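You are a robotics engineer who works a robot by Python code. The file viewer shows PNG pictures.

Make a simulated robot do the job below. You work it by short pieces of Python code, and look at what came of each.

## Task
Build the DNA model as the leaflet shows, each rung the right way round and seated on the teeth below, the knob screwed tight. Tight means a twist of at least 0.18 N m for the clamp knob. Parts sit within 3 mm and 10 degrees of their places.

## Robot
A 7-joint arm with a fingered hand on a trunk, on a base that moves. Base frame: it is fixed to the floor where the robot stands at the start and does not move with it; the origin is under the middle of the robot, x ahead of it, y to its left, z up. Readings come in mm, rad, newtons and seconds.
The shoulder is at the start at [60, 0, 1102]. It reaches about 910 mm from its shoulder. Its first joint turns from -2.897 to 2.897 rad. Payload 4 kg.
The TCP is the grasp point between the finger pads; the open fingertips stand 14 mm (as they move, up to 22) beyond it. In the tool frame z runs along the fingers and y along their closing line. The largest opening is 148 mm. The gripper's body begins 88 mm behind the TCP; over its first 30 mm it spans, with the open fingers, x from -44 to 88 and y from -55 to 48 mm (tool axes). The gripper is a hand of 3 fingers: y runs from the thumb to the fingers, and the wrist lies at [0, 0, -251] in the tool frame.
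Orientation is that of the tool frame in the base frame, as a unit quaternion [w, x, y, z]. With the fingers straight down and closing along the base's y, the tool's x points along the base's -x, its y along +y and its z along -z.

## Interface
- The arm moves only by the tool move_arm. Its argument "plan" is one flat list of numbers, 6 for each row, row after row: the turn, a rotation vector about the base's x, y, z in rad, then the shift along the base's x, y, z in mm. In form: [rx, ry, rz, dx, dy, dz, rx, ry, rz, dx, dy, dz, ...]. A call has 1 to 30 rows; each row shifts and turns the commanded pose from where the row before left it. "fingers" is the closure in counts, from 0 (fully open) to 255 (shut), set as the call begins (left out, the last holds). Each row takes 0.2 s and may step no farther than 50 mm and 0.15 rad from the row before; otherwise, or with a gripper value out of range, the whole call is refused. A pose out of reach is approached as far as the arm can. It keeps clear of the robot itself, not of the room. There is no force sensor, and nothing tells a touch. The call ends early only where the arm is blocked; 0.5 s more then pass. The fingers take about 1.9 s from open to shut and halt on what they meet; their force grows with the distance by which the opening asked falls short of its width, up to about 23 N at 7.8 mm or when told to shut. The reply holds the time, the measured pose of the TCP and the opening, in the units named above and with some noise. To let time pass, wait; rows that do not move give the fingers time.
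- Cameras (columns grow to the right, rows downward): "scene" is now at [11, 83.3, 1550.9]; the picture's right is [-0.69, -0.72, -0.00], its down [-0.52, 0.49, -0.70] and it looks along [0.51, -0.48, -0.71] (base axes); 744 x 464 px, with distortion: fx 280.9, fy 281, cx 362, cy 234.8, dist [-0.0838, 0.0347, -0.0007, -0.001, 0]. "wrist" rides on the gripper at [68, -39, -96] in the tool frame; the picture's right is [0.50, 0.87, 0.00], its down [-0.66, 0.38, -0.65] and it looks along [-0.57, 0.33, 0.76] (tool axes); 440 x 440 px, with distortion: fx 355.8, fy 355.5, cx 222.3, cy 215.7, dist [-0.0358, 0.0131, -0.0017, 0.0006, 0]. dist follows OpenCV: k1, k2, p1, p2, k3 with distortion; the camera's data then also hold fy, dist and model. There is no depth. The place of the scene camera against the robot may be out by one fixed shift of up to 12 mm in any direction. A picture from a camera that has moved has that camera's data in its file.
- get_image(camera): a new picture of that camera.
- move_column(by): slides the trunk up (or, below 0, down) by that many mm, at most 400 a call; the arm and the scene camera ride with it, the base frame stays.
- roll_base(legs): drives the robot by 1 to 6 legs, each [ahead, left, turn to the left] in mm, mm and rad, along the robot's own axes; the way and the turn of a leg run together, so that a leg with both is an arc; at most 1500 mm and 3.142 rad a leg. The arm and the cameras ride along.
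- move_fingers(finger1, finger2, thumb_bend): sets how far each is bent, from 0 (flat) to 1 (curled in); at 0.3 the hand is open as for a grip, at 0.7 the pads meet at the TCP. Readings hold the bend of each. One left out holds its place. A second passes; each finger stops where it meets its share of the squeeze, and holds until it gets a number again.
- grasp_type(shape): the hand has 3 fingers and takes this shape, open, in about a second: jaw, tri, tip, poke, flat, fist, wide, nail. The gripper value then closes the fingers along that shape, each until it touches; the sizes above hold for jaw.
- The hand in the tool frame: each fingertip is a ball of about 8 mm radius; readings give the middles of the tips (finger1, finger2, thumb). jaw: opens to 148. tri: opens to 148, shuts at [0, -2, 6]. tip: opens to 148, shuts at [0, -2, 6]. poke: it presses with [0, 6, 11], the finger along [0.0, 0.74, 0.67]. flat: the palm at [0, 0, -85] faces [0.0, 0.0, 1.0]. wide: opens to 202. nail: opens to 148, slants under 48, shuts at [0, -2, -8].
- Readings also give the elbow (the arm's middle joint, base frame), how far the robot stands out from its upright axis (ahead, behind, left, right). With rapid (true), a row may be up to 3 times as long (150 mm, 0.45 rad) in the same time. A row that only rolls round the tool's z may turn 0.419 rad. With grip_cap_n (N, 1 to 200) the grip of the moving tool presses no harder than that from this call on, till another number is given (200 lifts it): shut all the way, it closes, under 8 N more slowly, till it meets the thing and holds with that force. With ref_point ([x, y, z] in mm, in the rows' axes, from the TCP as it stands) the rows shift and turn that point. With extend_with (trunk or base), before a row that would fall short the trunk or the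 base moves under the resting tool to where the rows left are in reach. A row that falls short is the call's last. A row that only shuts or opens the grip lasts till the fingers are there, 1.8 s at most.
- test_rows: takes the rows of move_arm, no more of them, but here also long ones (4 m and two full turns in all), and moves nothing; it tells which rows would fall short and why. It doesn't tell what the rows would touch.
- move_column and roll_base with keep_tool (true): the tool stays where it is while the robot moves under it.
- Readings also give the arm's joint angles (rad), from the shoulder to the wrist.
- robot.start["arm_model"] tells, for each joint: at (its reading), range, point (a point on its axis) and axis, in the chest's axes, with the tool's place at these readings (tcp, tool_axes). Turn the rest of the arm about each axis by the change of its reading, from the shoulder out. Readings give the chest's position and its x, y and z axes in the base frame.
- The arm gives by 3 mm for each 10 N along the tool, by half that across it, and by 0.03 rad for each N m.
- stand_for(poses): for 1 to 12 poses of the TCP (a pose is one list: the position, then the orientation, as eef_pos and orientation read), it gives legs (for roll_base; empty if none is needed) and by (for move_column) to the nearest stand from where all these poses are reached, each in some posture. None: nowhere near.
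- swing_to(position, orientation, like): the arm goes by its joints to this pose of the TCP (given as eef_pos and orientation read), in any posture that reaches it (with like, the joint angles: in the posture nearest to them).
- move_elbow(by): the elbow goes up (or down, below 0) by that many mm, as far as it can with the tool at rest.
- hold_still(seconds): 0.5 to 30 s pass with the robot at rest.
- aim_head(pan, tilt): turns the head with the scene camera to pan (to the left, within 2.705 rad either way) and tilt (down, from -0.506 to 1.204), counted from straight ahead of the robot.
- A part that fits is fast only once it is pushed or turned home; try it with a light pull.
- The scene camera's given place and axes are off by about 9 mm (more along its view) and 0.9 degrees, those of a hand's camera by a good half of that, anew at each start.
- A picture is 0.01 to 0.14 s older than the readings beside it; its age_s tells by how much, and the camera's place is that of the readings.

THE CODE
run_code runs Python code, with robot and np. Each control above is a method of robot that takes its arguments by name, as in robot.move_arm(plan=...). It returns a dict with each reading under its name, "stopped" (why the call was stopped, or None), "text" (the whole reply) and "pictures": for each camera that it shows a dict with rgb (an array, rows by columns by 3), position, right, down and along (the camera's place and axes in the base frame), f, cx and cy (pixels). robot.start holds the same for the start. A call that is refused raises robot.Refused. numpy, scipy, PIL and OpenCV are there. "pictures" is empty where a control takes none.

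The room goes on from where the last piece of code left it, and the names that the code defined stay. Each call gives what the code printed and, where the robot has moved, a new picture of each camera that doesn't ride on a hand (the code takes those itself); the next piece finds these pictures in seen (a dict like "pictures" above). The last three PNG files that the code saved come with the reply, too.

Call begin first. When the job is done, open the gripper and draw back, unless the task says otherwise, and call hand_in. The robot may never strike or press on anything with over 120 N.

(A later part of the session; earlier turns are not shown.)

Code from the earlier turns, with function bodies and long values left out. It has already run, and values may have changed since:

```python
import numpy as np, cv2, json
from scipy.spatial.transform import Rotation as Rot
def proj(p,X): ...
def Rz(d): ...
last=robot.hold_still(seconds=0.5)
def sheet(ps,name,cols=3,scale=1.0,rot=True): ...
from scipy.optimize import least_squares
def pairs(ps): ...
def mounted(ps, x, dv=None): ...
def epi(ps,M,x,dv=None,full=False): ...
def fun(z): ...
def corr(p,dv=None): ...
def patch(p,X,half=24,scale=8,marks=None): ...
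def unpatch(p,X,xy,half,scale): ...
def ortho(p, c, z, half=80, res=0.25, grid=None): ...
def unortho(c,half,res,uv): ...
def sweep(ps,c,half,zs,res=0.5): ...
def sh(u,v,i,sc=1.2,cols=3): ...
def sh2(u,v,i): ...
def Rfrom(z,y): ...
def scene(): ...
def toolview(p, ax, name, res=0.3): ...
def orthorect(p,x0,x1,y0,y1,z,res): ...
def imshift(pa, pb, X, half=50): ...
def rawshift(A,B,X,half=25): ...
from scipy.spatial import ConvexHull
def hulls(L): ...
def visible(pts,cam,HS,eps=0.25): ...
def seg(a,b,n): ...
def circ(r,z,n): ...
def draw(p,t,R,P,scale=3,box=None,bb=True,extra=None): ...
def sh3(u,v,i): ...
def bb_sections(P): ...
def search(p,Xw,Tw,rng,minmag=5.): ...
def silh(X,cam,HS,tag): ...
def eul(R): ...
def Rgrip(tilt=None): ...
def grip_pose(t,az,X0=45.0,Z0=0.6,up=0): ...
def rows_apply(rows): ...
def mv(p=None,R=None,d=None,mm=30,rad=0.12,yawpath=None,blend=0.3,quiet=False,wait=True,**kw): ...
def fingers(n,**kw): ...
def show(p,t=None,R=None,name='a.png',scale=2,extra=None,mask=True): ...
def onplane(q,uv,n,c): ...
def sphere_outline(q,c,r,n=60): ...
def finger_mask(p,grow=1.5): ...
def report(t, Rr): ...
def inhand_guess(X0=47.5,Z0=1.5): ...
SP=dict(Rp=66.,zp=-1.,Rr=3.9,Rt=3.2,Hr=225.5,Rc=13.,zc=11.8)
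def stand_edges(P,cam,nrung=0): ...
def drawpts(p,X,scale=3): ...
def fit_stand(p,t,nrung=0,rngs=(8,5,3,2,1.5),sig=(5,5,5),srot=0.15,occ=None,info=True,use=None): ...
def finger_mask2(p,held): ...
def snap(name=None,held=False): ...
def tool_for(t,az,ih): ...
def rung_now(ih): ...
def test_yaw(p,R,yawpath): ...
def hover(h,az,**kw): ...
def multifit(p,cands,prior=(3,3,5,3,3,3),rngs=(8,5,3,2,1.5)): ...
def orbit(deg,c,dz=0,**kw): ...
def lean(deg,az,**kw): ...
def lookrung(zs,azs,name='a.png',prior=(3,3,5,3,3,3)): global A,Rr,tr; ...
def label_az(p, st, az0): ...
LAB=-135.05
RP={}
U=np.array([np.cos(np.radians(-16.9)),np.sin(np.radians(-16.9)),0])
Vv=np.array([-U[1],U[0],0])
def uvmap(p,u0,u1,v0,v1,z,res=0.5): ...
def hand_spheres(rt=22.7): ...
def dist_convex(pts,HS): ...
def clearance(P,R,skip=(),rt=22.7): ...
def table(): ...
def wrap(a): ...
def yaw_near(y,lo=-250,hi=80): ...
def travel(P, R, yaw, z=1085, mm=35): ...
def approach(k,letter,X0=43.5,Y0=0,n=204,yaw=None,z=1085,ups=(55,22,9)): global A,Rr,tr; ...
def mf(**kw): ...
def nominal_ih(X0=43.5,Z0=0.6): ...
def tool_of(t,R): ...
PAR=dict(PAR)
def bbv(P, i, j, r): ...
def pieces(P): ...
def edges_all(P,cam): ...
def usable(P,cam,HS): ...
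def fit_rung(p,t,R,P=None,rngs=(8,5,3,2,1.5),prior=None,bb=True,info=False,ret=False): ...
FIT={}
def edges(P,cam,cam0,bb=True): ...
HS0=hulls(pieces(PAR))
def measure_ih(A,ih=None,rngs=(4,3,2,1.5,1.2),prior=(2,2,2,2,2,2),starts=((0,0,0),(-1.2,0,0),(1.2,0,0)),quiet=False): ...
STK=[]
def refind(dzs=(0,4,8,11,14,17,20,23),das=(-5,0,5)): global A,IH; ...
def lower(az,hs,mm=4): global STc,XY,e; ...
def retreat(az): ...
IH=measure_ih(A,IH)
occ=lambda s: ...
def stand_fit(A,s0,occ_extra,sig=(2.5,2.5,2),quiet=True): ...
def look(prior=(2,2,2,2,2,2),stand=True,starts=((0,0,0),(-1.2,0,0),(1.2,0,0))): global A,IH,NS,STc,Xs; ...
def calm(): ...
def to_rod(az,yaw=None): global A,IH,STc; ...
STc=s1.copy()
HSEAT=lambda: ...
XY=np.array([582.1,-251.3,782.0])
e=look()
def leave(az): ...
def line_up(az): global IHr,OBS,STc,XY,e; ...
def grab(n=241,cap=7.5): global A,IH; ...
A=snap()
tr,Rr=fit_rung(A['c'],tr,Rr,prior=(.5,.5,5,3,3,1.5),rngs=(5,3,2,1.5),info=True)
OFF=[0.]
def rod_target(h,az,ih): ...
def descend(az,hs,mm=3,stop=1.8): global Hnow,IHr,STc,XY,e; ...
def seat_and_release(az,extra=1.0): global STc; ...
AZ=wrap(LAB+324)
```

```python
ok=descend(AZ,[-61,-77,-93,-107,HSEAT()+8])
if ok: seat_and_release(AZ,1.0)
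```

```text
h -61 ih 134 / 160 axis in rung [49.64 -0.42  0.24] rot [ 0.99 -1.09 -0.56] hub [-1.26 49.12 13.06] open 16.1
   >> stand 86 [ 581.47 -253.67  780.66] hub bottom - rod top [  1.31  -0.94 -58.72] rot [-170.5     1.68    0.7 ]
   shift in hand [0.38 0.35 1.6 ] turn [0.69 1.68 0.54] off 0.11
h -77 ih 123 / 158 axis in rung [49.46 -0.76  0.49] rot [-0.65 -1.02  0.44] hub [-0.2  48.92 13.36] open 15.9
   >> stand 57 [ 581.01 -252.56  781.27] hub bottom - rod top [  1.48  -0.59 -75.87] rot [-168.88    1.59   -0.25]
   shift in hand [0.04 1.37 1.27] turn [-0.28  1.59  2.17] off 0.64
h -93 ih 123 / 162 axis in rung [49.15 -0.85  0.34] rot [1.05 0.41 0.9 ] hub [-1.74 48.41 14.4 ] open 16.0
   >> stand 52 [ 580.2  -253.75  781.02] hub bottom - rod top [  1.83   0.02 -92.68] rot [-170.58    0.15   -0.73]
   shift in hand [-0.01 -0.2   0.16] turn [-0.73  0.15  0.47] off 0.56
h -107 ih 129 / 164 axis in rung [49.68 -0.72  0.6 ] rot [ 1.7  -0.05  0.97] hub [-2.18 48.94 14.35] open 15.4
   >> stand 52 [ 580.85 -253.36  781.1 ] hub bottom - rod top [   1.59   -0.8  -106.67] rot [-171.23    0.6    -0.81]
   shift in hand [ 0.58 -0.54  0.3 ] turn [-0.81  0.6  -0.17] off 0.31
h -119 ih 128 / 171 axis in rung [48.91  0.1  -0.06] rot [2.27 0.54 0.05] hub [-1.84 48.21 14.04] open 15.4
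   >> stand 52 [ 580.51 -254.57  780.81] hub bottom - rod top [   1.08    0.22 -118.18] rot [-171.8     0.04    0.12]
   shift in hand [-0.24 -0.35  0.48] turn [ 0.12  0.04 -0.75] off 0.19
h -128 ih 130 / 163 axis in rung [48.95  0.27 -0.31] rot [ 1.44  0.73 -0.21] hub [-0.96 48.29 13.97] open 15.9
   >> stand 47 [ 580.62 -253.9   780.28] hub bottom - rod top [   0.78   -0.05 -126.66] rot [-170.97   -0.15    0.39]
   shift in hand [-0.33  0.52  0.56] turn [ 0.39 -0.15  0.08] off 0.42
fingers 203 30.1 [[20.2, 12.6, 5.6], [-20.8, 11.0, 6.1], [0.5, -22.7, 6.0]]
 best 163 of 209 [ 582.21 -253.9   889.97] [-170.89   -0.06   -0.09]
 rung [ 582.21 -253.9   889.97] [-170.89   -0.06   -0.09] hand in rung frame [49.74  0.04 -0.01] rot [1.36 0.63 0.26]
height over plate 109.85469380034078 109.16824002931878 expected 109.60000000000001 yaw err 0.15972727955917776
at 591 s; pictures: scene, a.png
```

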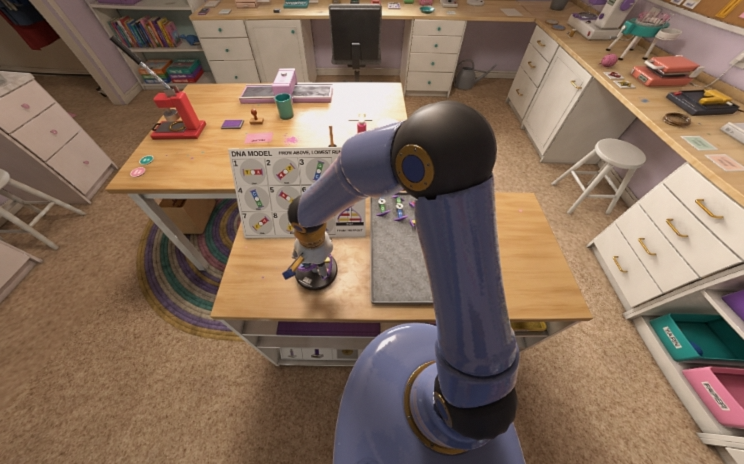

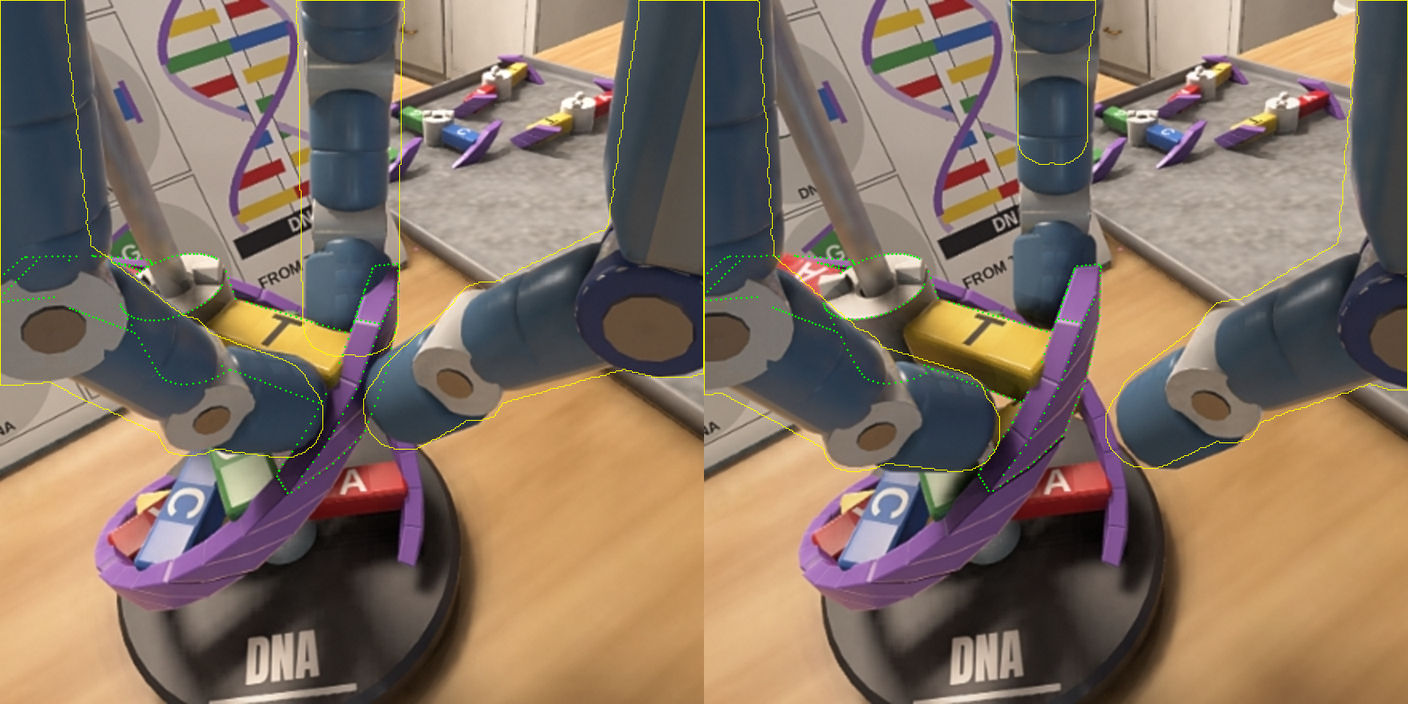

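```python
STK.append((109.7,wrap(eul(Rr)[0]))); del RP['r1']
leave(AZ); OFF[0]=0.3
L,t,a=RP['r8']
for rt in(22.7,21.3):
  for X0 in(44,46):
    for Y0 in(0,1.5,2.5):
        P,R=grip_pose(t,a+180,X0=X0); c=clearance(P+Rz(a+180).apply([0,Y0,0]),R,('r8',),rt); print(rt,X0,Y0,{k:round(float(v),1) for k,v in c.items() if v<12})
L,t,a=RP['r9']; P,R=grip_pose(t,a+180,X0=44); S=hand_spheres(); W=P+R.apply(S[:,:3]); u,v,z=W@U,W@Vv,W[:,2]
d=np.maximum.reduce([-238-v,-((u-755)*0.866-(z-763)*0.5),z-1045])-S[:,3]; print([(int(S[i,4]),round(d[i],1),u[i].round(),v[i].round(),z[i].round()) for i in np.argsort(d)[:5]])
```

```text
at [ 522.1 -261.6 1084.1] err [-1.91  1.59 -0.9 ] rot [-0.14 -0.21  0.07] q [-0.206, 0.168, 0.578, 1.848, -0.171, 1.004, 0.4] open 30.1
22.7 44 0 {'r6': 7.4, 'r9': -2.0}
22.7 44 1.5 {'r6': 7.5, 'r9': -2.0}
22.7 44 2.5 {'r6': 7.5, 'r9': -2.0}
22.7 46 0 {'r6': 6.4, 'r9': -1.9}
22.7 46 1.5 {'r6': 6.3, 'r9': -1.2}
22.7 46 2.5 {'r6': 6.4, 'r9': -0.8}
21.3 44 0 {'r6': 7.0, 'r9': -2.1}
21.3 44 1.5 {'r6': 7.0, 'r9': -1.9}
21.3 44 2.5 {'r6': 7.0, 'r9': -1.5}
21.3 46 0 {'r6': 6.0, 'r9': -0.8}
21.3 46 1.5 {'r6': 5.9, 'r9': -0.6}
21.3 46 2.5 {'r6': 5.8, 'r9': -0.3}
[(4, np.float64(-3.9), np.float64(802.0), np.float64(-226.0), np.float64(877.0)), (0, np.float64(2.9), np.float64(878.0), np.float64(-249.0), np.float64(827.0)), (0, np.float64(2.9), np.float64(878.0), np.float64(-249.0), np.float64(827.0)), (0, np.float64(4.3), np.float64(880.0), np.float64(-251.0), np.float64(827.0)), (0, np.float64(4.3), np.float64(880.0), np.float64(-251.0), np.float64(827.0))]
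at 597 s; pictures: scene
```

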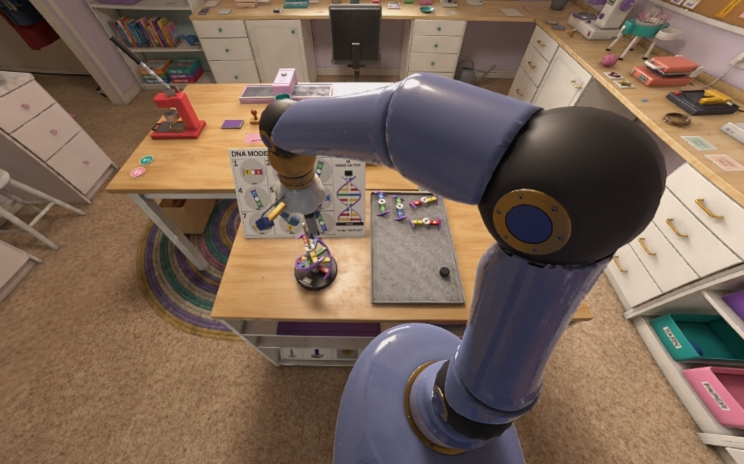

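```python
from scipy.spatial import cKDTree
rng_=np.random.default_rng(0); SURF=[]
for v in pieces(PAR):
    h=ConvexHull(v,qhull_options='QJ'); SURF.append(v)
    for s in h.simplices:
        a,b,c=v[s]; n=int(np.linalg.norm(np.cross(b-a,c-a))/2*1.5)+3; w=rng_.dirichlet([.6,.6,.6],n); SURF.append(w@v[s])
TREE=cKDTree(np.vstack(SURF))
def dist_convex(pts,HS):
    d=TREE.query(pts)[0]; ins=np.min([(pts@E[:,:3].T+E[:,3]).max(1) for E in HS],0)<0
    return np.where(ins,-d,d)
table()
L,t,a=RP['r8']
for rt,X0,Y0 in[(22.7,44.5,0),(21.3,45,1.5),(21.3,46,2)]:
    P,R=grip_pose(t,a+180,X0=X0); c=clearance(P+Rz(a+180).apply([0,Y0,0]),R,('r8',),rt); print(rt,X0,Y0,{k:round(float(v),1) for k,v in c.items() if v<40})
```

```text
r6 A az -108 reach 592 {'rim': 1.6}
r6 T az 72 reach 575 {'r8': 4.1}
r7 A az 91 reach 648 {'r8': -1.1}
r7 T az -89 reach 716 {'rim': -0.7}
r8 G az -17 reach 727 {'r7': 10.1, 'r9': 11.1, 'rim': 1.8}
r8 C az 163 reach 559 {'r9': 0.1}
r9 C az -14 reach 753 {'r8': 2.4, 'rim': -3.9, 'leaf': -0.1}
r9 G az 166 reach 586 {'r8': 9.6, 'rim': 11.2, 'leaf': -4.4}
22.7 44.5 0 {'r6': 15.1, 'r7': 23.3, 'r9': 0.4, 'leaf': 25.9}
21.3 45 1.5 {'r6': 14.1, 'r7': 23.8, 'r9': 2.6, 'leaf': 26.3}
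21.3 46 2 {'r6': 13.1, 'r7': 24.1, 'r9': 3.4, 'leaf': 27.1}
at 597 s; pictures: none, as the robot has not moved
```

```python
approach('r8','C',X0=45,Y0=1.3,n=210)
print(last['joint angles'])
```

```text
fingers 210 24.7 [[18.5, 9.9, 6.6], [-18.4, 10.2, 6.2], [-0.4, -21.1, 5.9]]
at [ 697.5 -587.5 1085.1] err [-2.16 -1.09  0.1 ] rot [-0.12 -0.24  0.01] q [0.152, 0.653, 0.33, 1.105, -0.225, 1.255, 0.15] open 24.7
at [ 698.  -584.4  835.9] err [-1.66  2.01 -1.03] rot [-0.12 -0.24  0.01] q [0.12, 0.944, 0.251, 1.388, -0.325, 0.688, 0.248] open 24.7
 fit n 172 med 0.17 inl 0.9 rung [ 744.49 -598.87  776.77] [163.5   -0.06  -0.07] hand in rung frame [46.27  0.28 53.88] rot [-0.07  0.14  0.09]
 fit n 87 med 0.5 inl 0.59 rung [ 744.7  -600.4   773.98] [162.96  -0.11  -0.33] hand in rung frame [45.69  0.18 25.4 ] rot [0.55 0.11 0.33]
 fit n 180 med 0.23 inl 0.72 rung [ 741.9  -597.61  777.46] [163.36  -0.2   -0.09] hand in rung frame [41.8   2.28  7.19] rot [-0.4   0.2   0.09]
 fit n 186 med 0.34 inl 0.72 rung [ 741.81 -597.49  775.84] [163.31  -0.2   -0.04] hand in rung frame [43.59  1.96  1.23] rot [0.05 0.2  0.04]
 fit n 179 med 0.24 inl 0.74 rung [ 741.62 -598.1   775.69] [163.22  -0.14  -0.17] hand in rung frame [44.43  0.96  1.01] rot [0.08 0.14 0.17]
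[0.101, 1.051, 0.222, 1.353, -0.337, 0.613, 0.257]
at 612 s; pictures: scene, a.png
```

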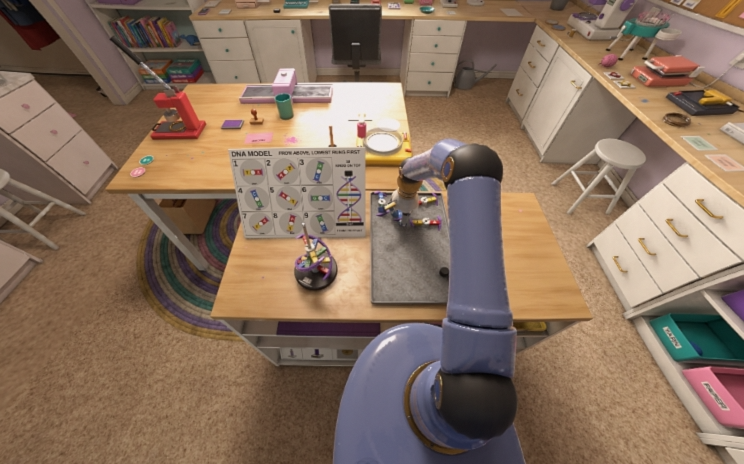

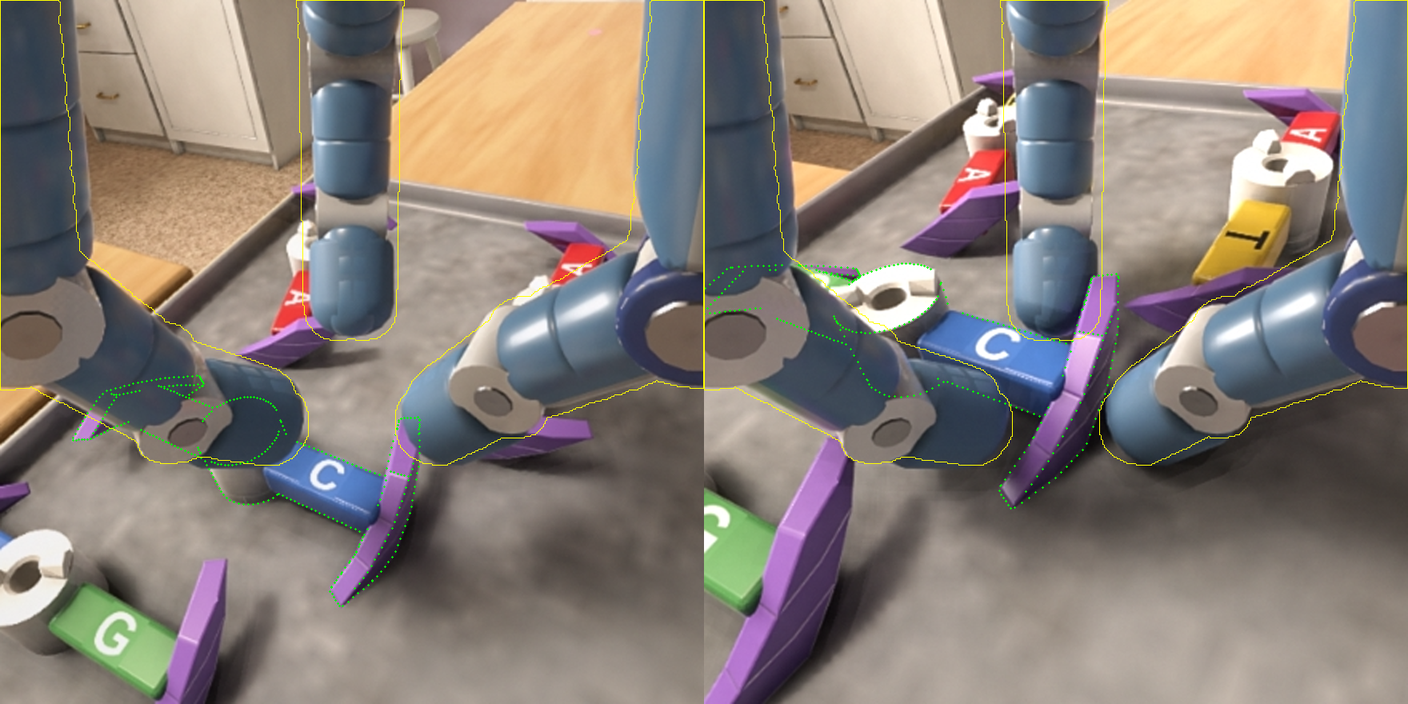

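```python
grab(); assert FIT['good']>90
AZ=wrap(LAB); to_rod(AZ)
if np.hypot(*e[:2])<1.2 and NS>40:
    ok=descend(AZ,[-3,-8,-14,-28,-45])
```

```text
fingers 241 15.9 [[13.9, 7.7, 4.4], [-12.8, 6.7, 5.0], [-0.2, -13.6, 4.7]]
 ih 134 / 169 axis in rung [46.1   0.   -0.25] rot [ 0.7   0.89 -0.22] hub [-0.57 45.45 13.67] open 15.2
 ih 139 / 183 axis in rung [46.78 -0.79  0.59] rot [ 0.36  0.56 -0.2 ] hub [-1.08 46.03 14.34] open 15.2
at [ 548.4 -283.2 1096.6] err [0.35 3.21 0.1 ] rot [-0.17  0.1  -0.24] q [0.021, 0.236, 0.714, 1.751, -0.098, 1.063, -0.37] open 14.8
 ih 136 / 168 axis in rung [47.38 -0.72  0.16] rot [ 0.05  0.39 -0.04] hub [-0.76 46.72 13.89] open 14.8
 ih 142 / 169 axis in rung [47.41 -0.82 -0.11] rot [0.49 0.03 1.24] hub [-1.22 46.82 13.36] open 15.5
   >> stand 100 [ 582.92 -255.52  780.63] hub bottom - rod top [ 0.75  2.43 62.91] rot [-135.49    0.35   -1.28]
 ih 144 / 171 axis in rung [47.5  -0.77 -0.13] rot [ 0.41 -0.27  0.52] hub [-1.11 46.96 13.1 ] open 15.7
   >> stand 78 [ 579.15 -253.28  781.07] hub bottom - rod top [ 4.94 -1.93 24.84] rot [-134.97    0.3     0.72]
 ih 132 / 162 axis in rung [47.82 -0.75 -0.12] rot [-0.22  0.23  0.61] hub [-0.56 47.23 13.55] open 15.6
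   >> stand 45 [ 581.27 -252.46  780.88] hub bottom - rod top [-0.36 -0.6   5.66] rot [-134.42   -0.49   -0.09]
 ih 128 / 162 axis in rung [47.86 -0.76 -0.07] rot [-0.28  0.19  0.67] hub [-0.52 47.26 13.58] open 15.6
   >> stand 50 [ 580.64 -252.08  780.62] hub bottom - rod top [ 1.6  -0.76  6.23] rot [-134.99    0.03   -0.06]
mean stand [ 580.82 -252.71  780.71] residual [ 0.34 -0.75  6.23]
h -3 ih 133 / 160 axis in rung [48.17 -0.95  0.2 ] rot [0.6  1.25 0.38] hub [-1.44 47.35 14.78] open 14.7
   >> stand 44 [ 580.43 -251.83  780.  ] hub bottom - rod top [ 2.19 -1.32 -3.45] rot [-135.93   -1.06    0.3 ]
   shift in hand [ 0.86 -0.47 -1.16] turn [ 0.29 -1.06 -0.88] off -0.07
h -8 ih 135 / 164 axis in rung [48.01 -0.92  0.2 ] rot [-0.32 -1.35  0.72] hub [-0.67 47.56 12.6 ] open 14.7
   >> stand 38 [ 579.98 -252.04  780.49] hub bottom - rod top [ 2.43 -0.25 -6.97] rot [-135.02    1.55   -0.04]
   shift in hand [0.2  0.   1.02] turn [-0.05  1.55  0.03] off -0.13
h -14 ih 130 / 160 axis in rung [48.1  -0.9   0.13] rot [0.45 1.1  0.27] hub [-1.27 47.32 14.57] open 14.8
   >> stand 34 [ 580.9  -252.57  780.65] hub bottom - rod top [  1.57  -0.42 -15.11] rot [-135.79   -0.9     0.41]
   shift in hand [ 0.7  -0.39 -0.95] turn [ 0.4  -0.91 -0.74] off -0.43
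h -28 ih 129 / 159 axis in rung [48.03 -0.89  0.1 ] rot [-0.52 -0.35  0.57] hub [-0.46 47.47 13.34] open 15.1
   >> stand 64 [ 581.71 -252.12  780.22] hub bottom - rod top [  0.63  -0.37 -27.4 ] rot [-134.81    0.54    0.1 ]
   shift in hand [0.08 0.17 0.28] turn [0.1  0.54 0.24] off -0.4
h -45 ih 108 / 146 axis in rung [47.91 -0.79  0.08] rot [-2.39 -0.73  1.  ] hub [ 1.2  47.39 12.95] open 15.1
   >> stand 82 [ 579.08 -251.58  780.44] hub bottom - rod top [  2.3    0.38 -44.37] rot [-132.94    0.93   -0.29]
   shift in hand [-1.19  1.25  0.63] turn [-0.31  0.93  2.11] off 0.28
at 637 s; pictures: scene, b.png, c.png, a.png
```

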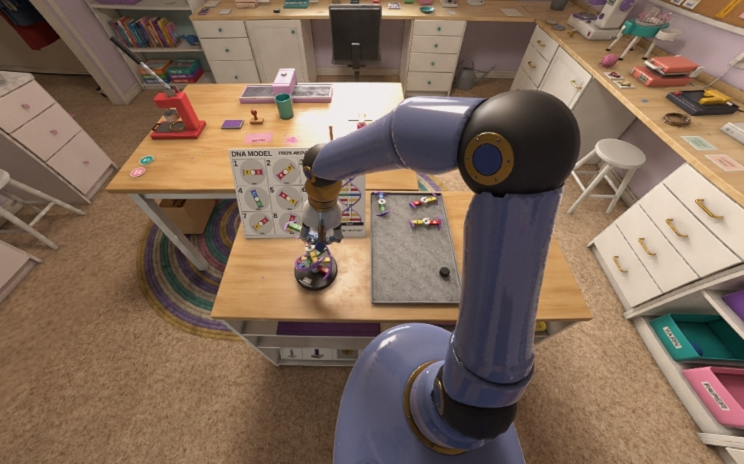

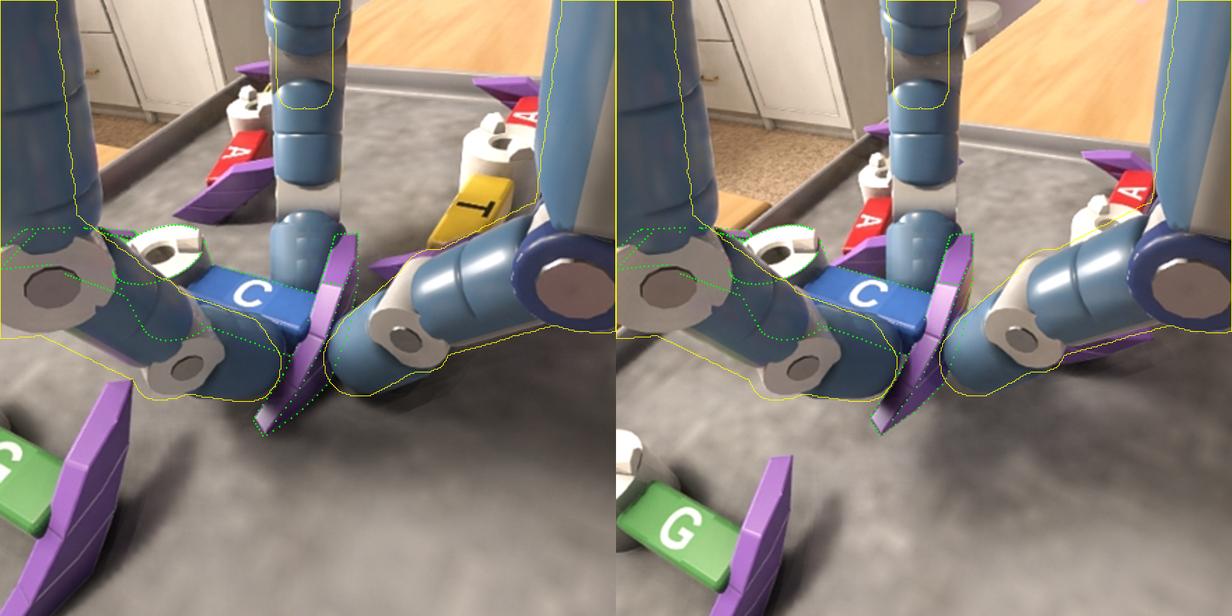

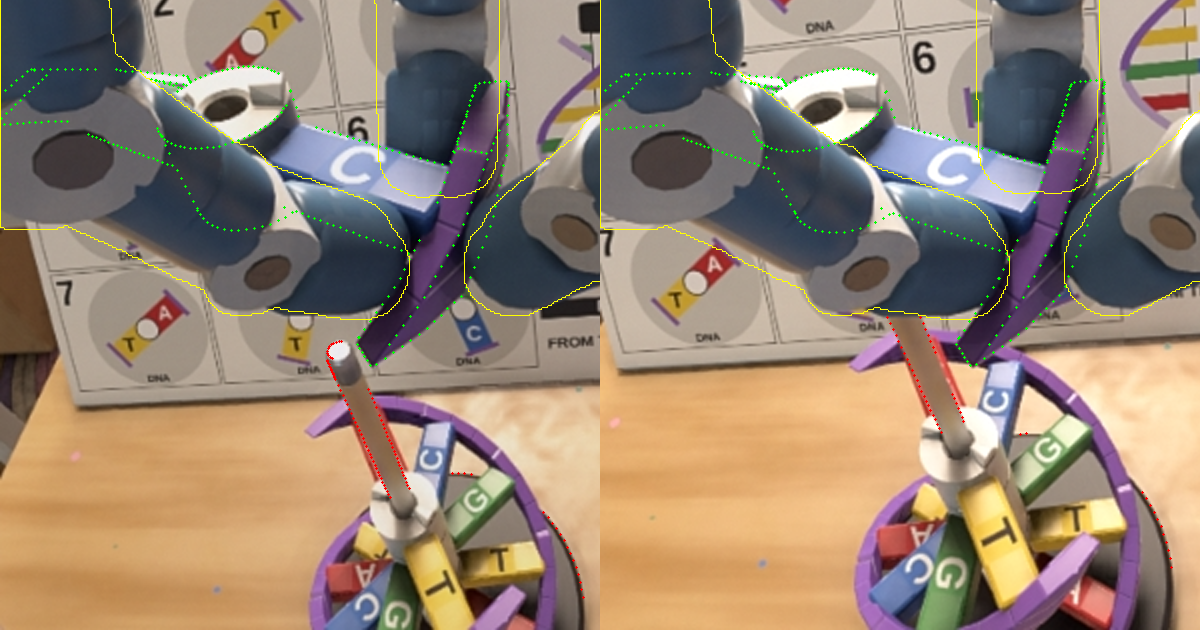

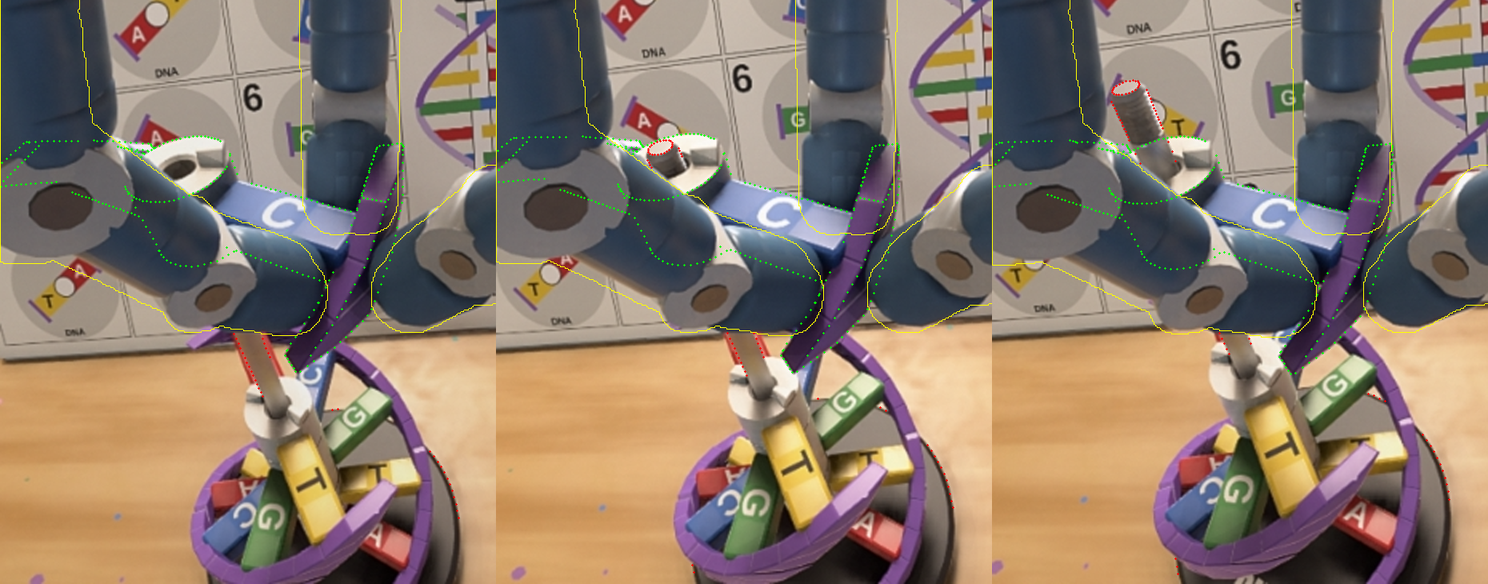

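```python
_se=stand_edges
def stand_edges(P,cam,nrung=0):
    X,Tn,tag=_se(P,cam,nrung)
    if nrung:
        e=circ(13.0,STK[nrung-1][0]+10.85,40); a=np.degrees(np.arctan2(e[0][:,1],e[0][:,0]))-STK[nrung-1][1]-36
        k=abs((a+90)%180-90)>22
        X=np.vstack([X,e[0][k]]); Tn=np.vstack([Tn,e[1][k]]); tag=np.r_[tag,['hub']*int(k.sum())]
    return X,Tn,tag
def fit_stand(p,t,nrung=0,rngs=(8,5,3,2,1.5),sig=(5,5,5),srot=0.15,occ=None,info=True,use=None):
    t=np.array(t,float); x=np.zeros(5); top=np.array([0,0,SP['Hr']])
    def W(x,X): return t+x[:3]+top+Rot.from_rotvec(np.radians([x[3],x[4],0])).apply(X-top)
    for it,rng in enumerate(rngs):
        cam=p['position']-t-x[:3]; X,Tn,tag=stand_edges(SP,cam,nrung)
        if it==0:
            v=np.ones(len(X),bool); hub=tag=='hub'
            for j,(tr,Rr) in enumerate(occ or []):
                vv=visible(Rr.inv().apply(W(x,X)-tr),Rr.inv().apply(p['position']-tr),HS0,eps=-1.5)
                v&=vv|(hub&(abs(tr[2]-t[2]-(STK[nrung-1][0] if nrung else 0))<8))
            n0=len(X); X0_,Tn0,tag0=X[v],Tn[v],tag[v]
        X,Tn,tag=X0_,Tn0,tag0
        q,nn,ok,mag=search(p,W(x,X),Tn,rng); X,q,nn,tag=X[ok],q[ok],nn[ok],tag[ok]; sc=max(0.3,rng/5)
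        w=np.where(tag=='hub',0.5,1.)
        def f(x):
            e=((proj(p,W(x,X))-q)*nn).sum(1)/sc if len(X) else np.zeros(0)
            return np.r_[w*np.sign(e)*np.sqrt(np.log1p(e**2))*0.7,x[:3]/np.array(sig),x[3:]/srot]
        o=least_squares(f,x); x=o.x
    if info: print(' stand top',t+x[:3]+top,'tilt',x[3:],{k:int((tag==k).sum()) for k in sorted(set(map(str,tag)))})
    return t+x[:3],W(x,X)
ST0=np.array([581.6,-253.0,780.7])
def stand_fit(A,s0,occ_extra,sig=(2,2,1.0),quiet=True):
    best=None
    for s in (np.r_[s0[:2],0.5*(s0[2]+ST0[2])],ST0):
        occ=occ_extra+[(s+[0,0,z],Rz(a)) for z,a in STK]
        s1,X=fit_stand(A['c'],s,nrung=len(STK),occ=occ,rngs=(8,5,3,2,1.5),sig=sig,srot=0.2,info=False)
        if best is None or len(X)>best[0]: best=(len(X),s1,X)
    return best
ok=descend(AZ,[-61,-77,-88,HSEAT()+8])
if ok: seat_and_release(AZ,1.0)
```

```text
h -61 ih 124 / 158 axis in rung [48.06 -0.92  0.11] rot [-0.53 -0.9   0.92] hub [-0.49 47.57 12.88] open 14.7
   >> stand 86 [ 579.83 -251.75  780.67] hub bottom - rod top [  1.85   0.19 -60.48] rot [-134.81    1.1    -0.24]
   shift in hand [0.12 0.17 0.74] turn [-0.24  1.1   0.24] off 0.3
h -77 ih 126 / 164 axis in rung [48.01 -0.9   0.19] rot [-0.08 -0.64  0.23] hub [-0.84 47.48 13.18] open 14.6
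   >> stand 72 [ 579.13 -252.2   780.25] hub bottom - rod top [  2.64   0.33 -76.3 ] rot [-135.25    0.83    0.44]
   shift in hand [ 0.33 -0.12  0.44] turn [ 0.44  0.83 -0.2 ] off 0.17
h -88 ih 125 / 166 axis in rung [47.82 -0.72 -0.13] rot [ 0.02 -0.4   0.77] hub [-0.74 47.3  13.03] open 14.6
   >> stand 56 [ 580.1  -252.08  779.94] hub bottom - rod top [  1.12   0.04 -86.95] rot [-135.35    0.6    -0.1 ]
   shift in hand [ 0.12 -0.18  0.55] turn [-0.1  0.6 -0.3] off 0.08
h -97 ih 109 / 152 axis in rung [47.43 -0.45 -0.71] rot [-0.9  -0.73  0.04] hub [ 0.29 47.04 12.12] open 14.7
   >> stand 50 [ 579.27 -251.53  780.3 ] hub bottom - rod top [  1.2   -0.17 -95.78] rot [-134.42    0.91    0.64]
   shift in hand [-0.9   0.28  1.4 ] turn [0.63 0.92 0.62] off 0.4
h -106 ih 126 / 165 axis in rung [47.98 -0.33 -0.21] rot [ 0.17 -0.63  0.92] hub [-0.49 47.5  12.78] open 14.0
   >> stand 56 [ 579.33 -251.89  779.85] hub bottom - rod top [   1.53    0.52 -104.9 ] rot [-135.51    0.82   -0.25]
   shift in hand [0.05 0.11 0.83] turn [-0.25  0.82 -0.46] off 0.42
fingers 203 30.5 [[20.0, 11.9, 6.1], [-20.4, 11.7, 6.5], [-0.7, -22.9, 6.4]]
 best 157 of 209 [ 580.98 -251.4   911.12] [-135.34   -0.13    0.18]
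 rung [ 580.98 -251.4   911.12] [-135.34   -0.13    0.18] hand in rung frame [48.2  -0.53 -0.61] rot [0.01 0.32 0.49]
height over plate 131.23908237525734 130.96444324779236 expected 131.4 yaw err -0.29215075444545846
at 648 s; pictures: scene, a.png
```

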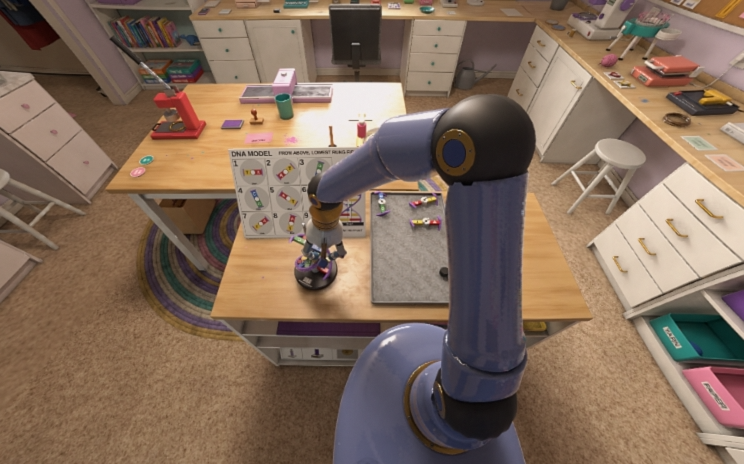

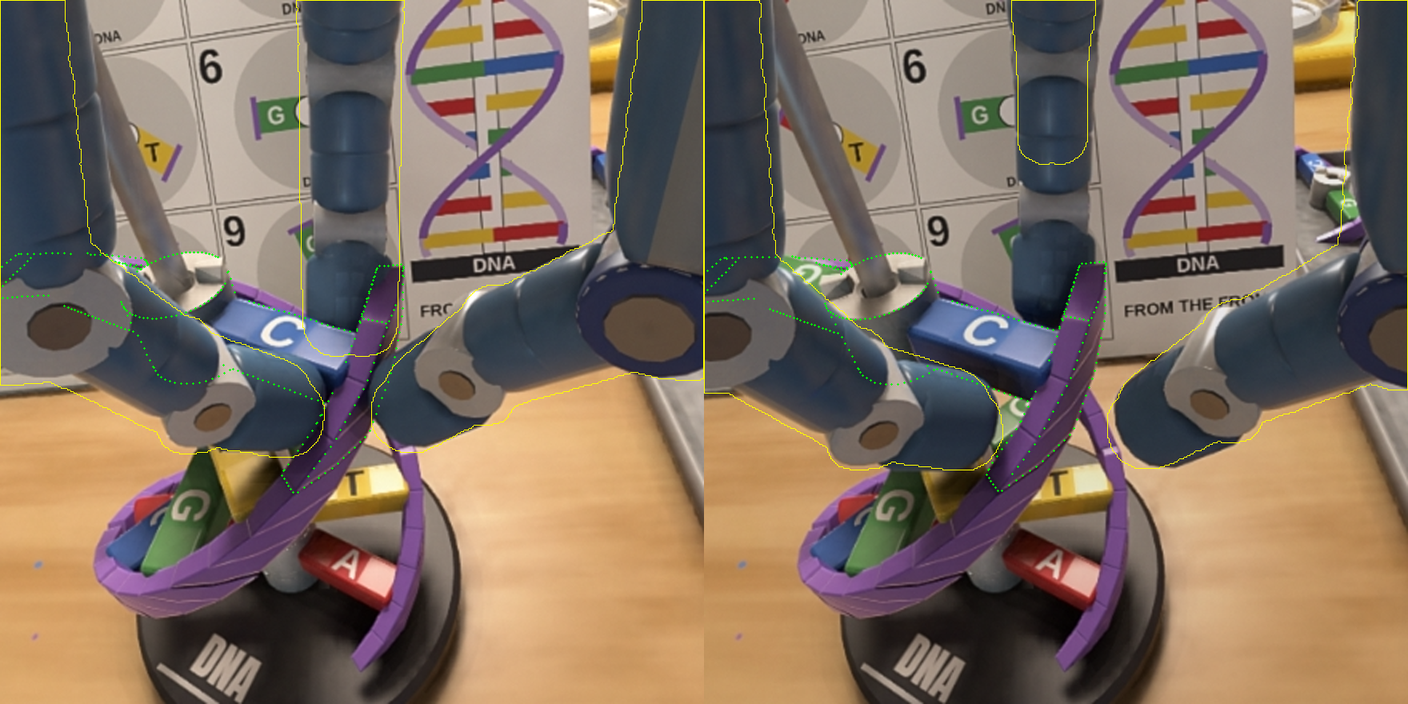

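```python
STK.append((131.3,wrap(eul(Rr)[0]))); del RP['r8']
leave(AZ); OFF[0]=0.3
approach('r6','T',X0=44.5,Y0=0,n=205)
print(last['joint angles'])
```

```text
at [ 540.8 -293.7 1085. ] err [ 1.69 -0.82  0.  ] rot [-0.19 -0.03  0.13] q [0.054, 0.215, 0.721, 1.812, -0.091, 1.025, -0.386] open 30.5
fingers 205 30.5 [[20.6, 11.2, 6.4], [-20.4, 11.7, 6.5], [-0.7, -22.9, 6.4]]
at [ 667.8 -618.3 1084.5] err [ 1.42  0.05 -0.5 ] rot [ 0.17 -0.03 -0.09] q [0.003, 0.724, 0.068, 0.955, -0.199, 1.477, 1.655] open 30.5
at [ 668.7 -618.3  838.3] err [2.32 0.05 1.37] rot [ 0.17 -0.03 -0.09] q [-0.01, 0.981, 0.035, 1.264, -0.23, 0.918, 1.758] open 30.5
 fit n 159 med 0.12 inl 0.96 rung [ 650.16 -660.75  774.4 ] [72.43  0.17  0.34] hand in rung frame [44.44 -2.98 57.16] rot [-0.02 -0.22 -0.33]
 fit n 182 med 0.16 inl 0.96 rung [ 650.15 -660.17  774.03] [72.41 -0.28  0.05] hand in rung frame [44.06 -0.16 22.86] rot [ 0.02  0.28 -0.05]
 fit n 209 med 0.21 inl 0.89 rung [ 650.93 -661.76  773.66] [72.37 -0.35 -0.07] hand in rung frame [45.63  1.17  9.94] rot [0.04 0.35 0.07]
 fit n 202 med 0.21 inl 0.88 rung [ 649.98 -661.24  773.37] [72.31 -0.12 -0.22] hand in rung frame [44.71 -0.56  1.1 ] rot [0.06 0.12 0.22]
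[-0.017, 1.082, 0.028, 1.251, -0.251, 0.831, 1.789]
at 668 s; pictures: scene, a.png
```

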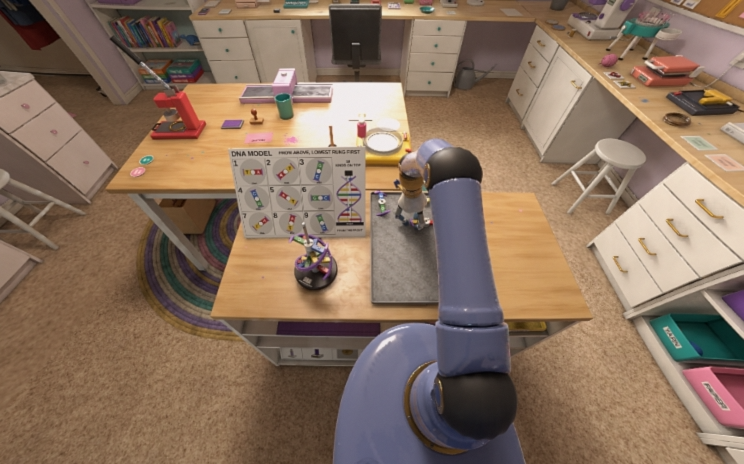

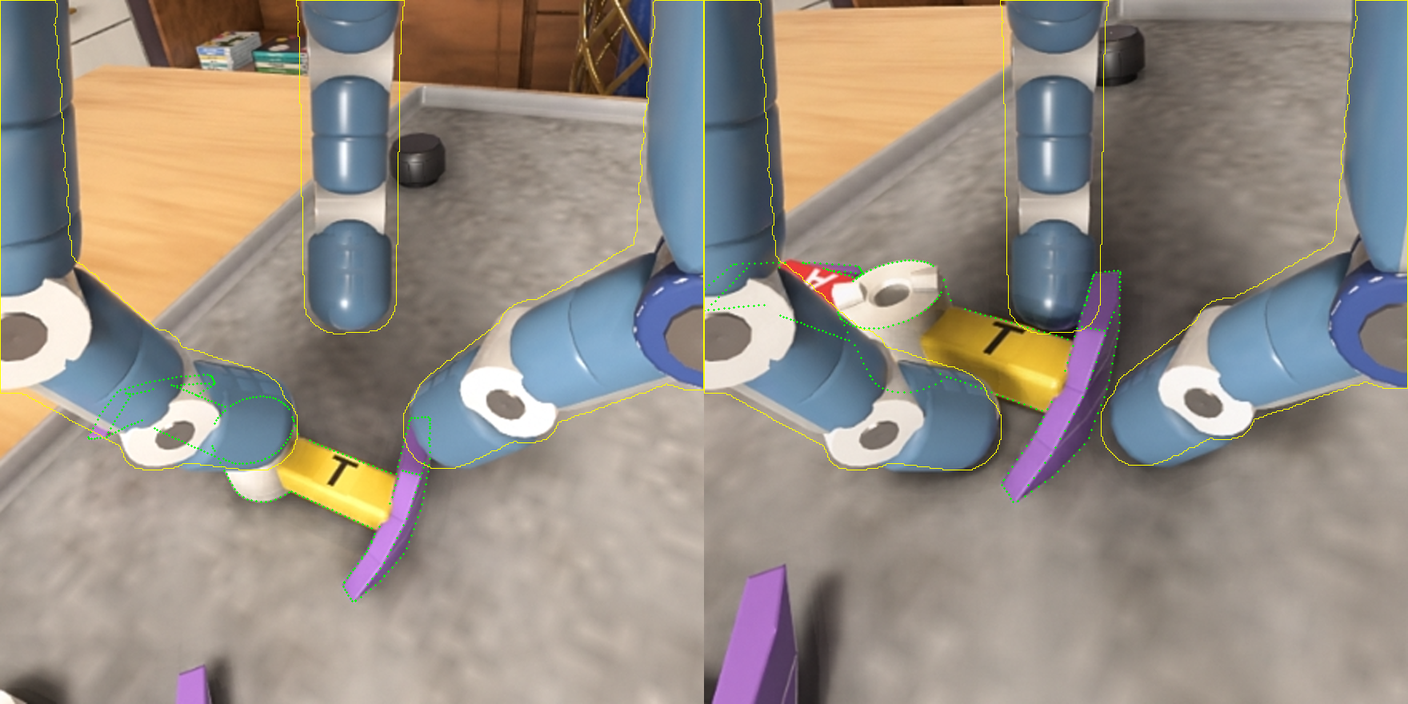

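```python
grab(); assert FIT['good']>90
AZ=wrap(LAB+216); to_rod(AZ)
if np.hypot(*e[:2])<1.2 and NS>35:
    ok=descend(AZ,[-3,-8,-14,-28,-45])
```

```text
fingers 241 15.1 [[13.9, 7.0, 5.9], [-12.1, 5.7, 6.3], [-0.3, -15.3, 5.4]]
 ih 147 / 181 axis in rung [44.91 -0.49  0.22] rot [-0.27 -0.2   0.47] hub [-0.28 44.35 13.09] open 15.1
 ih 133 / 174 axis in rung [45.07 -0.44 -0.07] rot [-0.47  0.26  1.49] hub [-0.07 44.49 13.18] open 16.0
at [ 592.4 -203.6 1096.9] err [2.96 4.04 1.05] rot [ 0.14 -0.09 -0.15] q [-0.675, 0.625, 0.222, 1.1, -0.229, 1.557, 2.328] open 14.4
 ih 142 / 167 axis in rung [46.58 -0.49  0.09] rot [-0.17 -0.27  1.76] hub [-0.35 46.02 13.17] open 14.3
 ih 139 / 165 axis in rung [46.62 -0.52  0.13] rot [-0.23 -0.31  1.77] hub [-0.34 46.06 13.19] open 14.3
   >> stand 130 [ 580.56 -252.35  781.45] hub bottom - rod top [ 0.32 -1.48 61.24] rot [81.01  0.03 -0.01]
 ih 136 / 163 axis in rung [46.51 -0.35 -0.15] rot [-0.08  0.03  1.63] hub [-0.29 45.96 13.15] open 14.3
   >> stand 94 [ 580.95 -250.71  780.97] hub bottom - rod top [-1.08 -2.26 25.5 ] rot [80.8  -0.34  0.15]
 ih 139 / 166 axis in rung [46.59 -0.43 -0.03] rot [-0.18 -0.1   1.75] hub [-0.29 46.04 13.18] open 14.3
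   >> stand 74 [ 580.29 -251.98  781.25] hub bottom - rod top [-0.16 -0.04  5.83] rot [81.05  0.13 -0.13]
 ih 138 / 168 axis in rung [46.62 -0.33 -0.14] rot [0.07 1.54 0.94] hub [-0.36 45.86 14.4 ] open 15.5
   >> stand 72 [ 579.11 -251.55  779.88] hub bottom - rod top [ 0.39 -0.72  6.14] rot [80.68 -1.64  0.82]
 ih 131 / 162 axis in rung [46.63 -0.37 -0.34] rot [0.45 2.3  1.24] hub [-0.7  45.78 14.82] open 15.9
   >> stand 70 [ 580.4  -250.96  780.88] hub bottom - rod top [-1.72 -1.23  5.08] rot [80.58 -0.77 -0.3 ]
mean stand [ 580.33 -251.23  780.88] residual [-0.69 -0.5   5.08]
h -3 ih 140 / 169 axis in rung [46.6  -0.28 -0.29] rot [0.42 0.99 1.25] hub [-0.61 45.94 13.82] open 15.2
   >> stand 60 [ 581.56 -251.4   780.69] hub bottom - rod top [-1.87 -0.84 -1.79] rot [80.98  1.31 -0.02]
   shift in hand [0.12 0.03 1.01] turn [-0.02  1.31  0.03] off 0.34
h -8 ih 133 / 166 axis in rung [46.48 -0.24 -0.31] rot [0.42 1.66 1.11] hub [-0.56 45.73 14.3 ] open 15.6
   >> stand 56 [ 581.25 -251.04  780.49] hub bottom - rod top [-1.1  -1.02 -7.17] rot [80.98  0.65  0.13]
   shift in hand [0.18 0.13 0.5 ] turn [0.13 0.65 0.03] off 0.39
h -14 ih 134 / 169 axis in rung [46.35 -0.13 -0.31] rot [-0.23  1.06  1.09] hub [ 0.06 45.69 13.79] open 15.1
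   >> stand 55 [ 581.89 -251.04  780.3 ] hub bottom - rod top [ -0.9   -1.03 -12.6 ] rot [81.63  1.24  0.16]
   shift in hand [0.82 0.18 0.97] turn [0.15 1.24 0.68] off 0.7
h -28 ih 144 / 177 axis in rung [46.65 -0.4  -0.02] rot [0.68 0.62 1.25] hub [-0.94 45.98 13.8 ] open 14.5
   >> stand 63 [ 581.17 -250.9   780.82] hub bottom - rod top [ -0.58  -1.38 -27.17] rot [80.72  1.68 -0.03]
   shift in hand [-0.21  0.04  1.05] turn [-0.02  1.68 -0.23] off 0.61
h -45 ih 133 / 167 axis in rung [46.23 -0.14 -0.47] rot [0.79 0.68 1.91] hub [-0.77 45.64 13.34] open 15.1
   >> stand 86 [ 580.79 -251.1   780.71] hub bottom - rod top [  0.07  -0.7  -43.61] rot [80.62  1.61 -0.69]
   shift in hand [0.03 0.44 1.43] turn [-0.69  1.62 -0.32] off 0.58
at 697 s; pictures: scene, b.png, c.png, a.png
```

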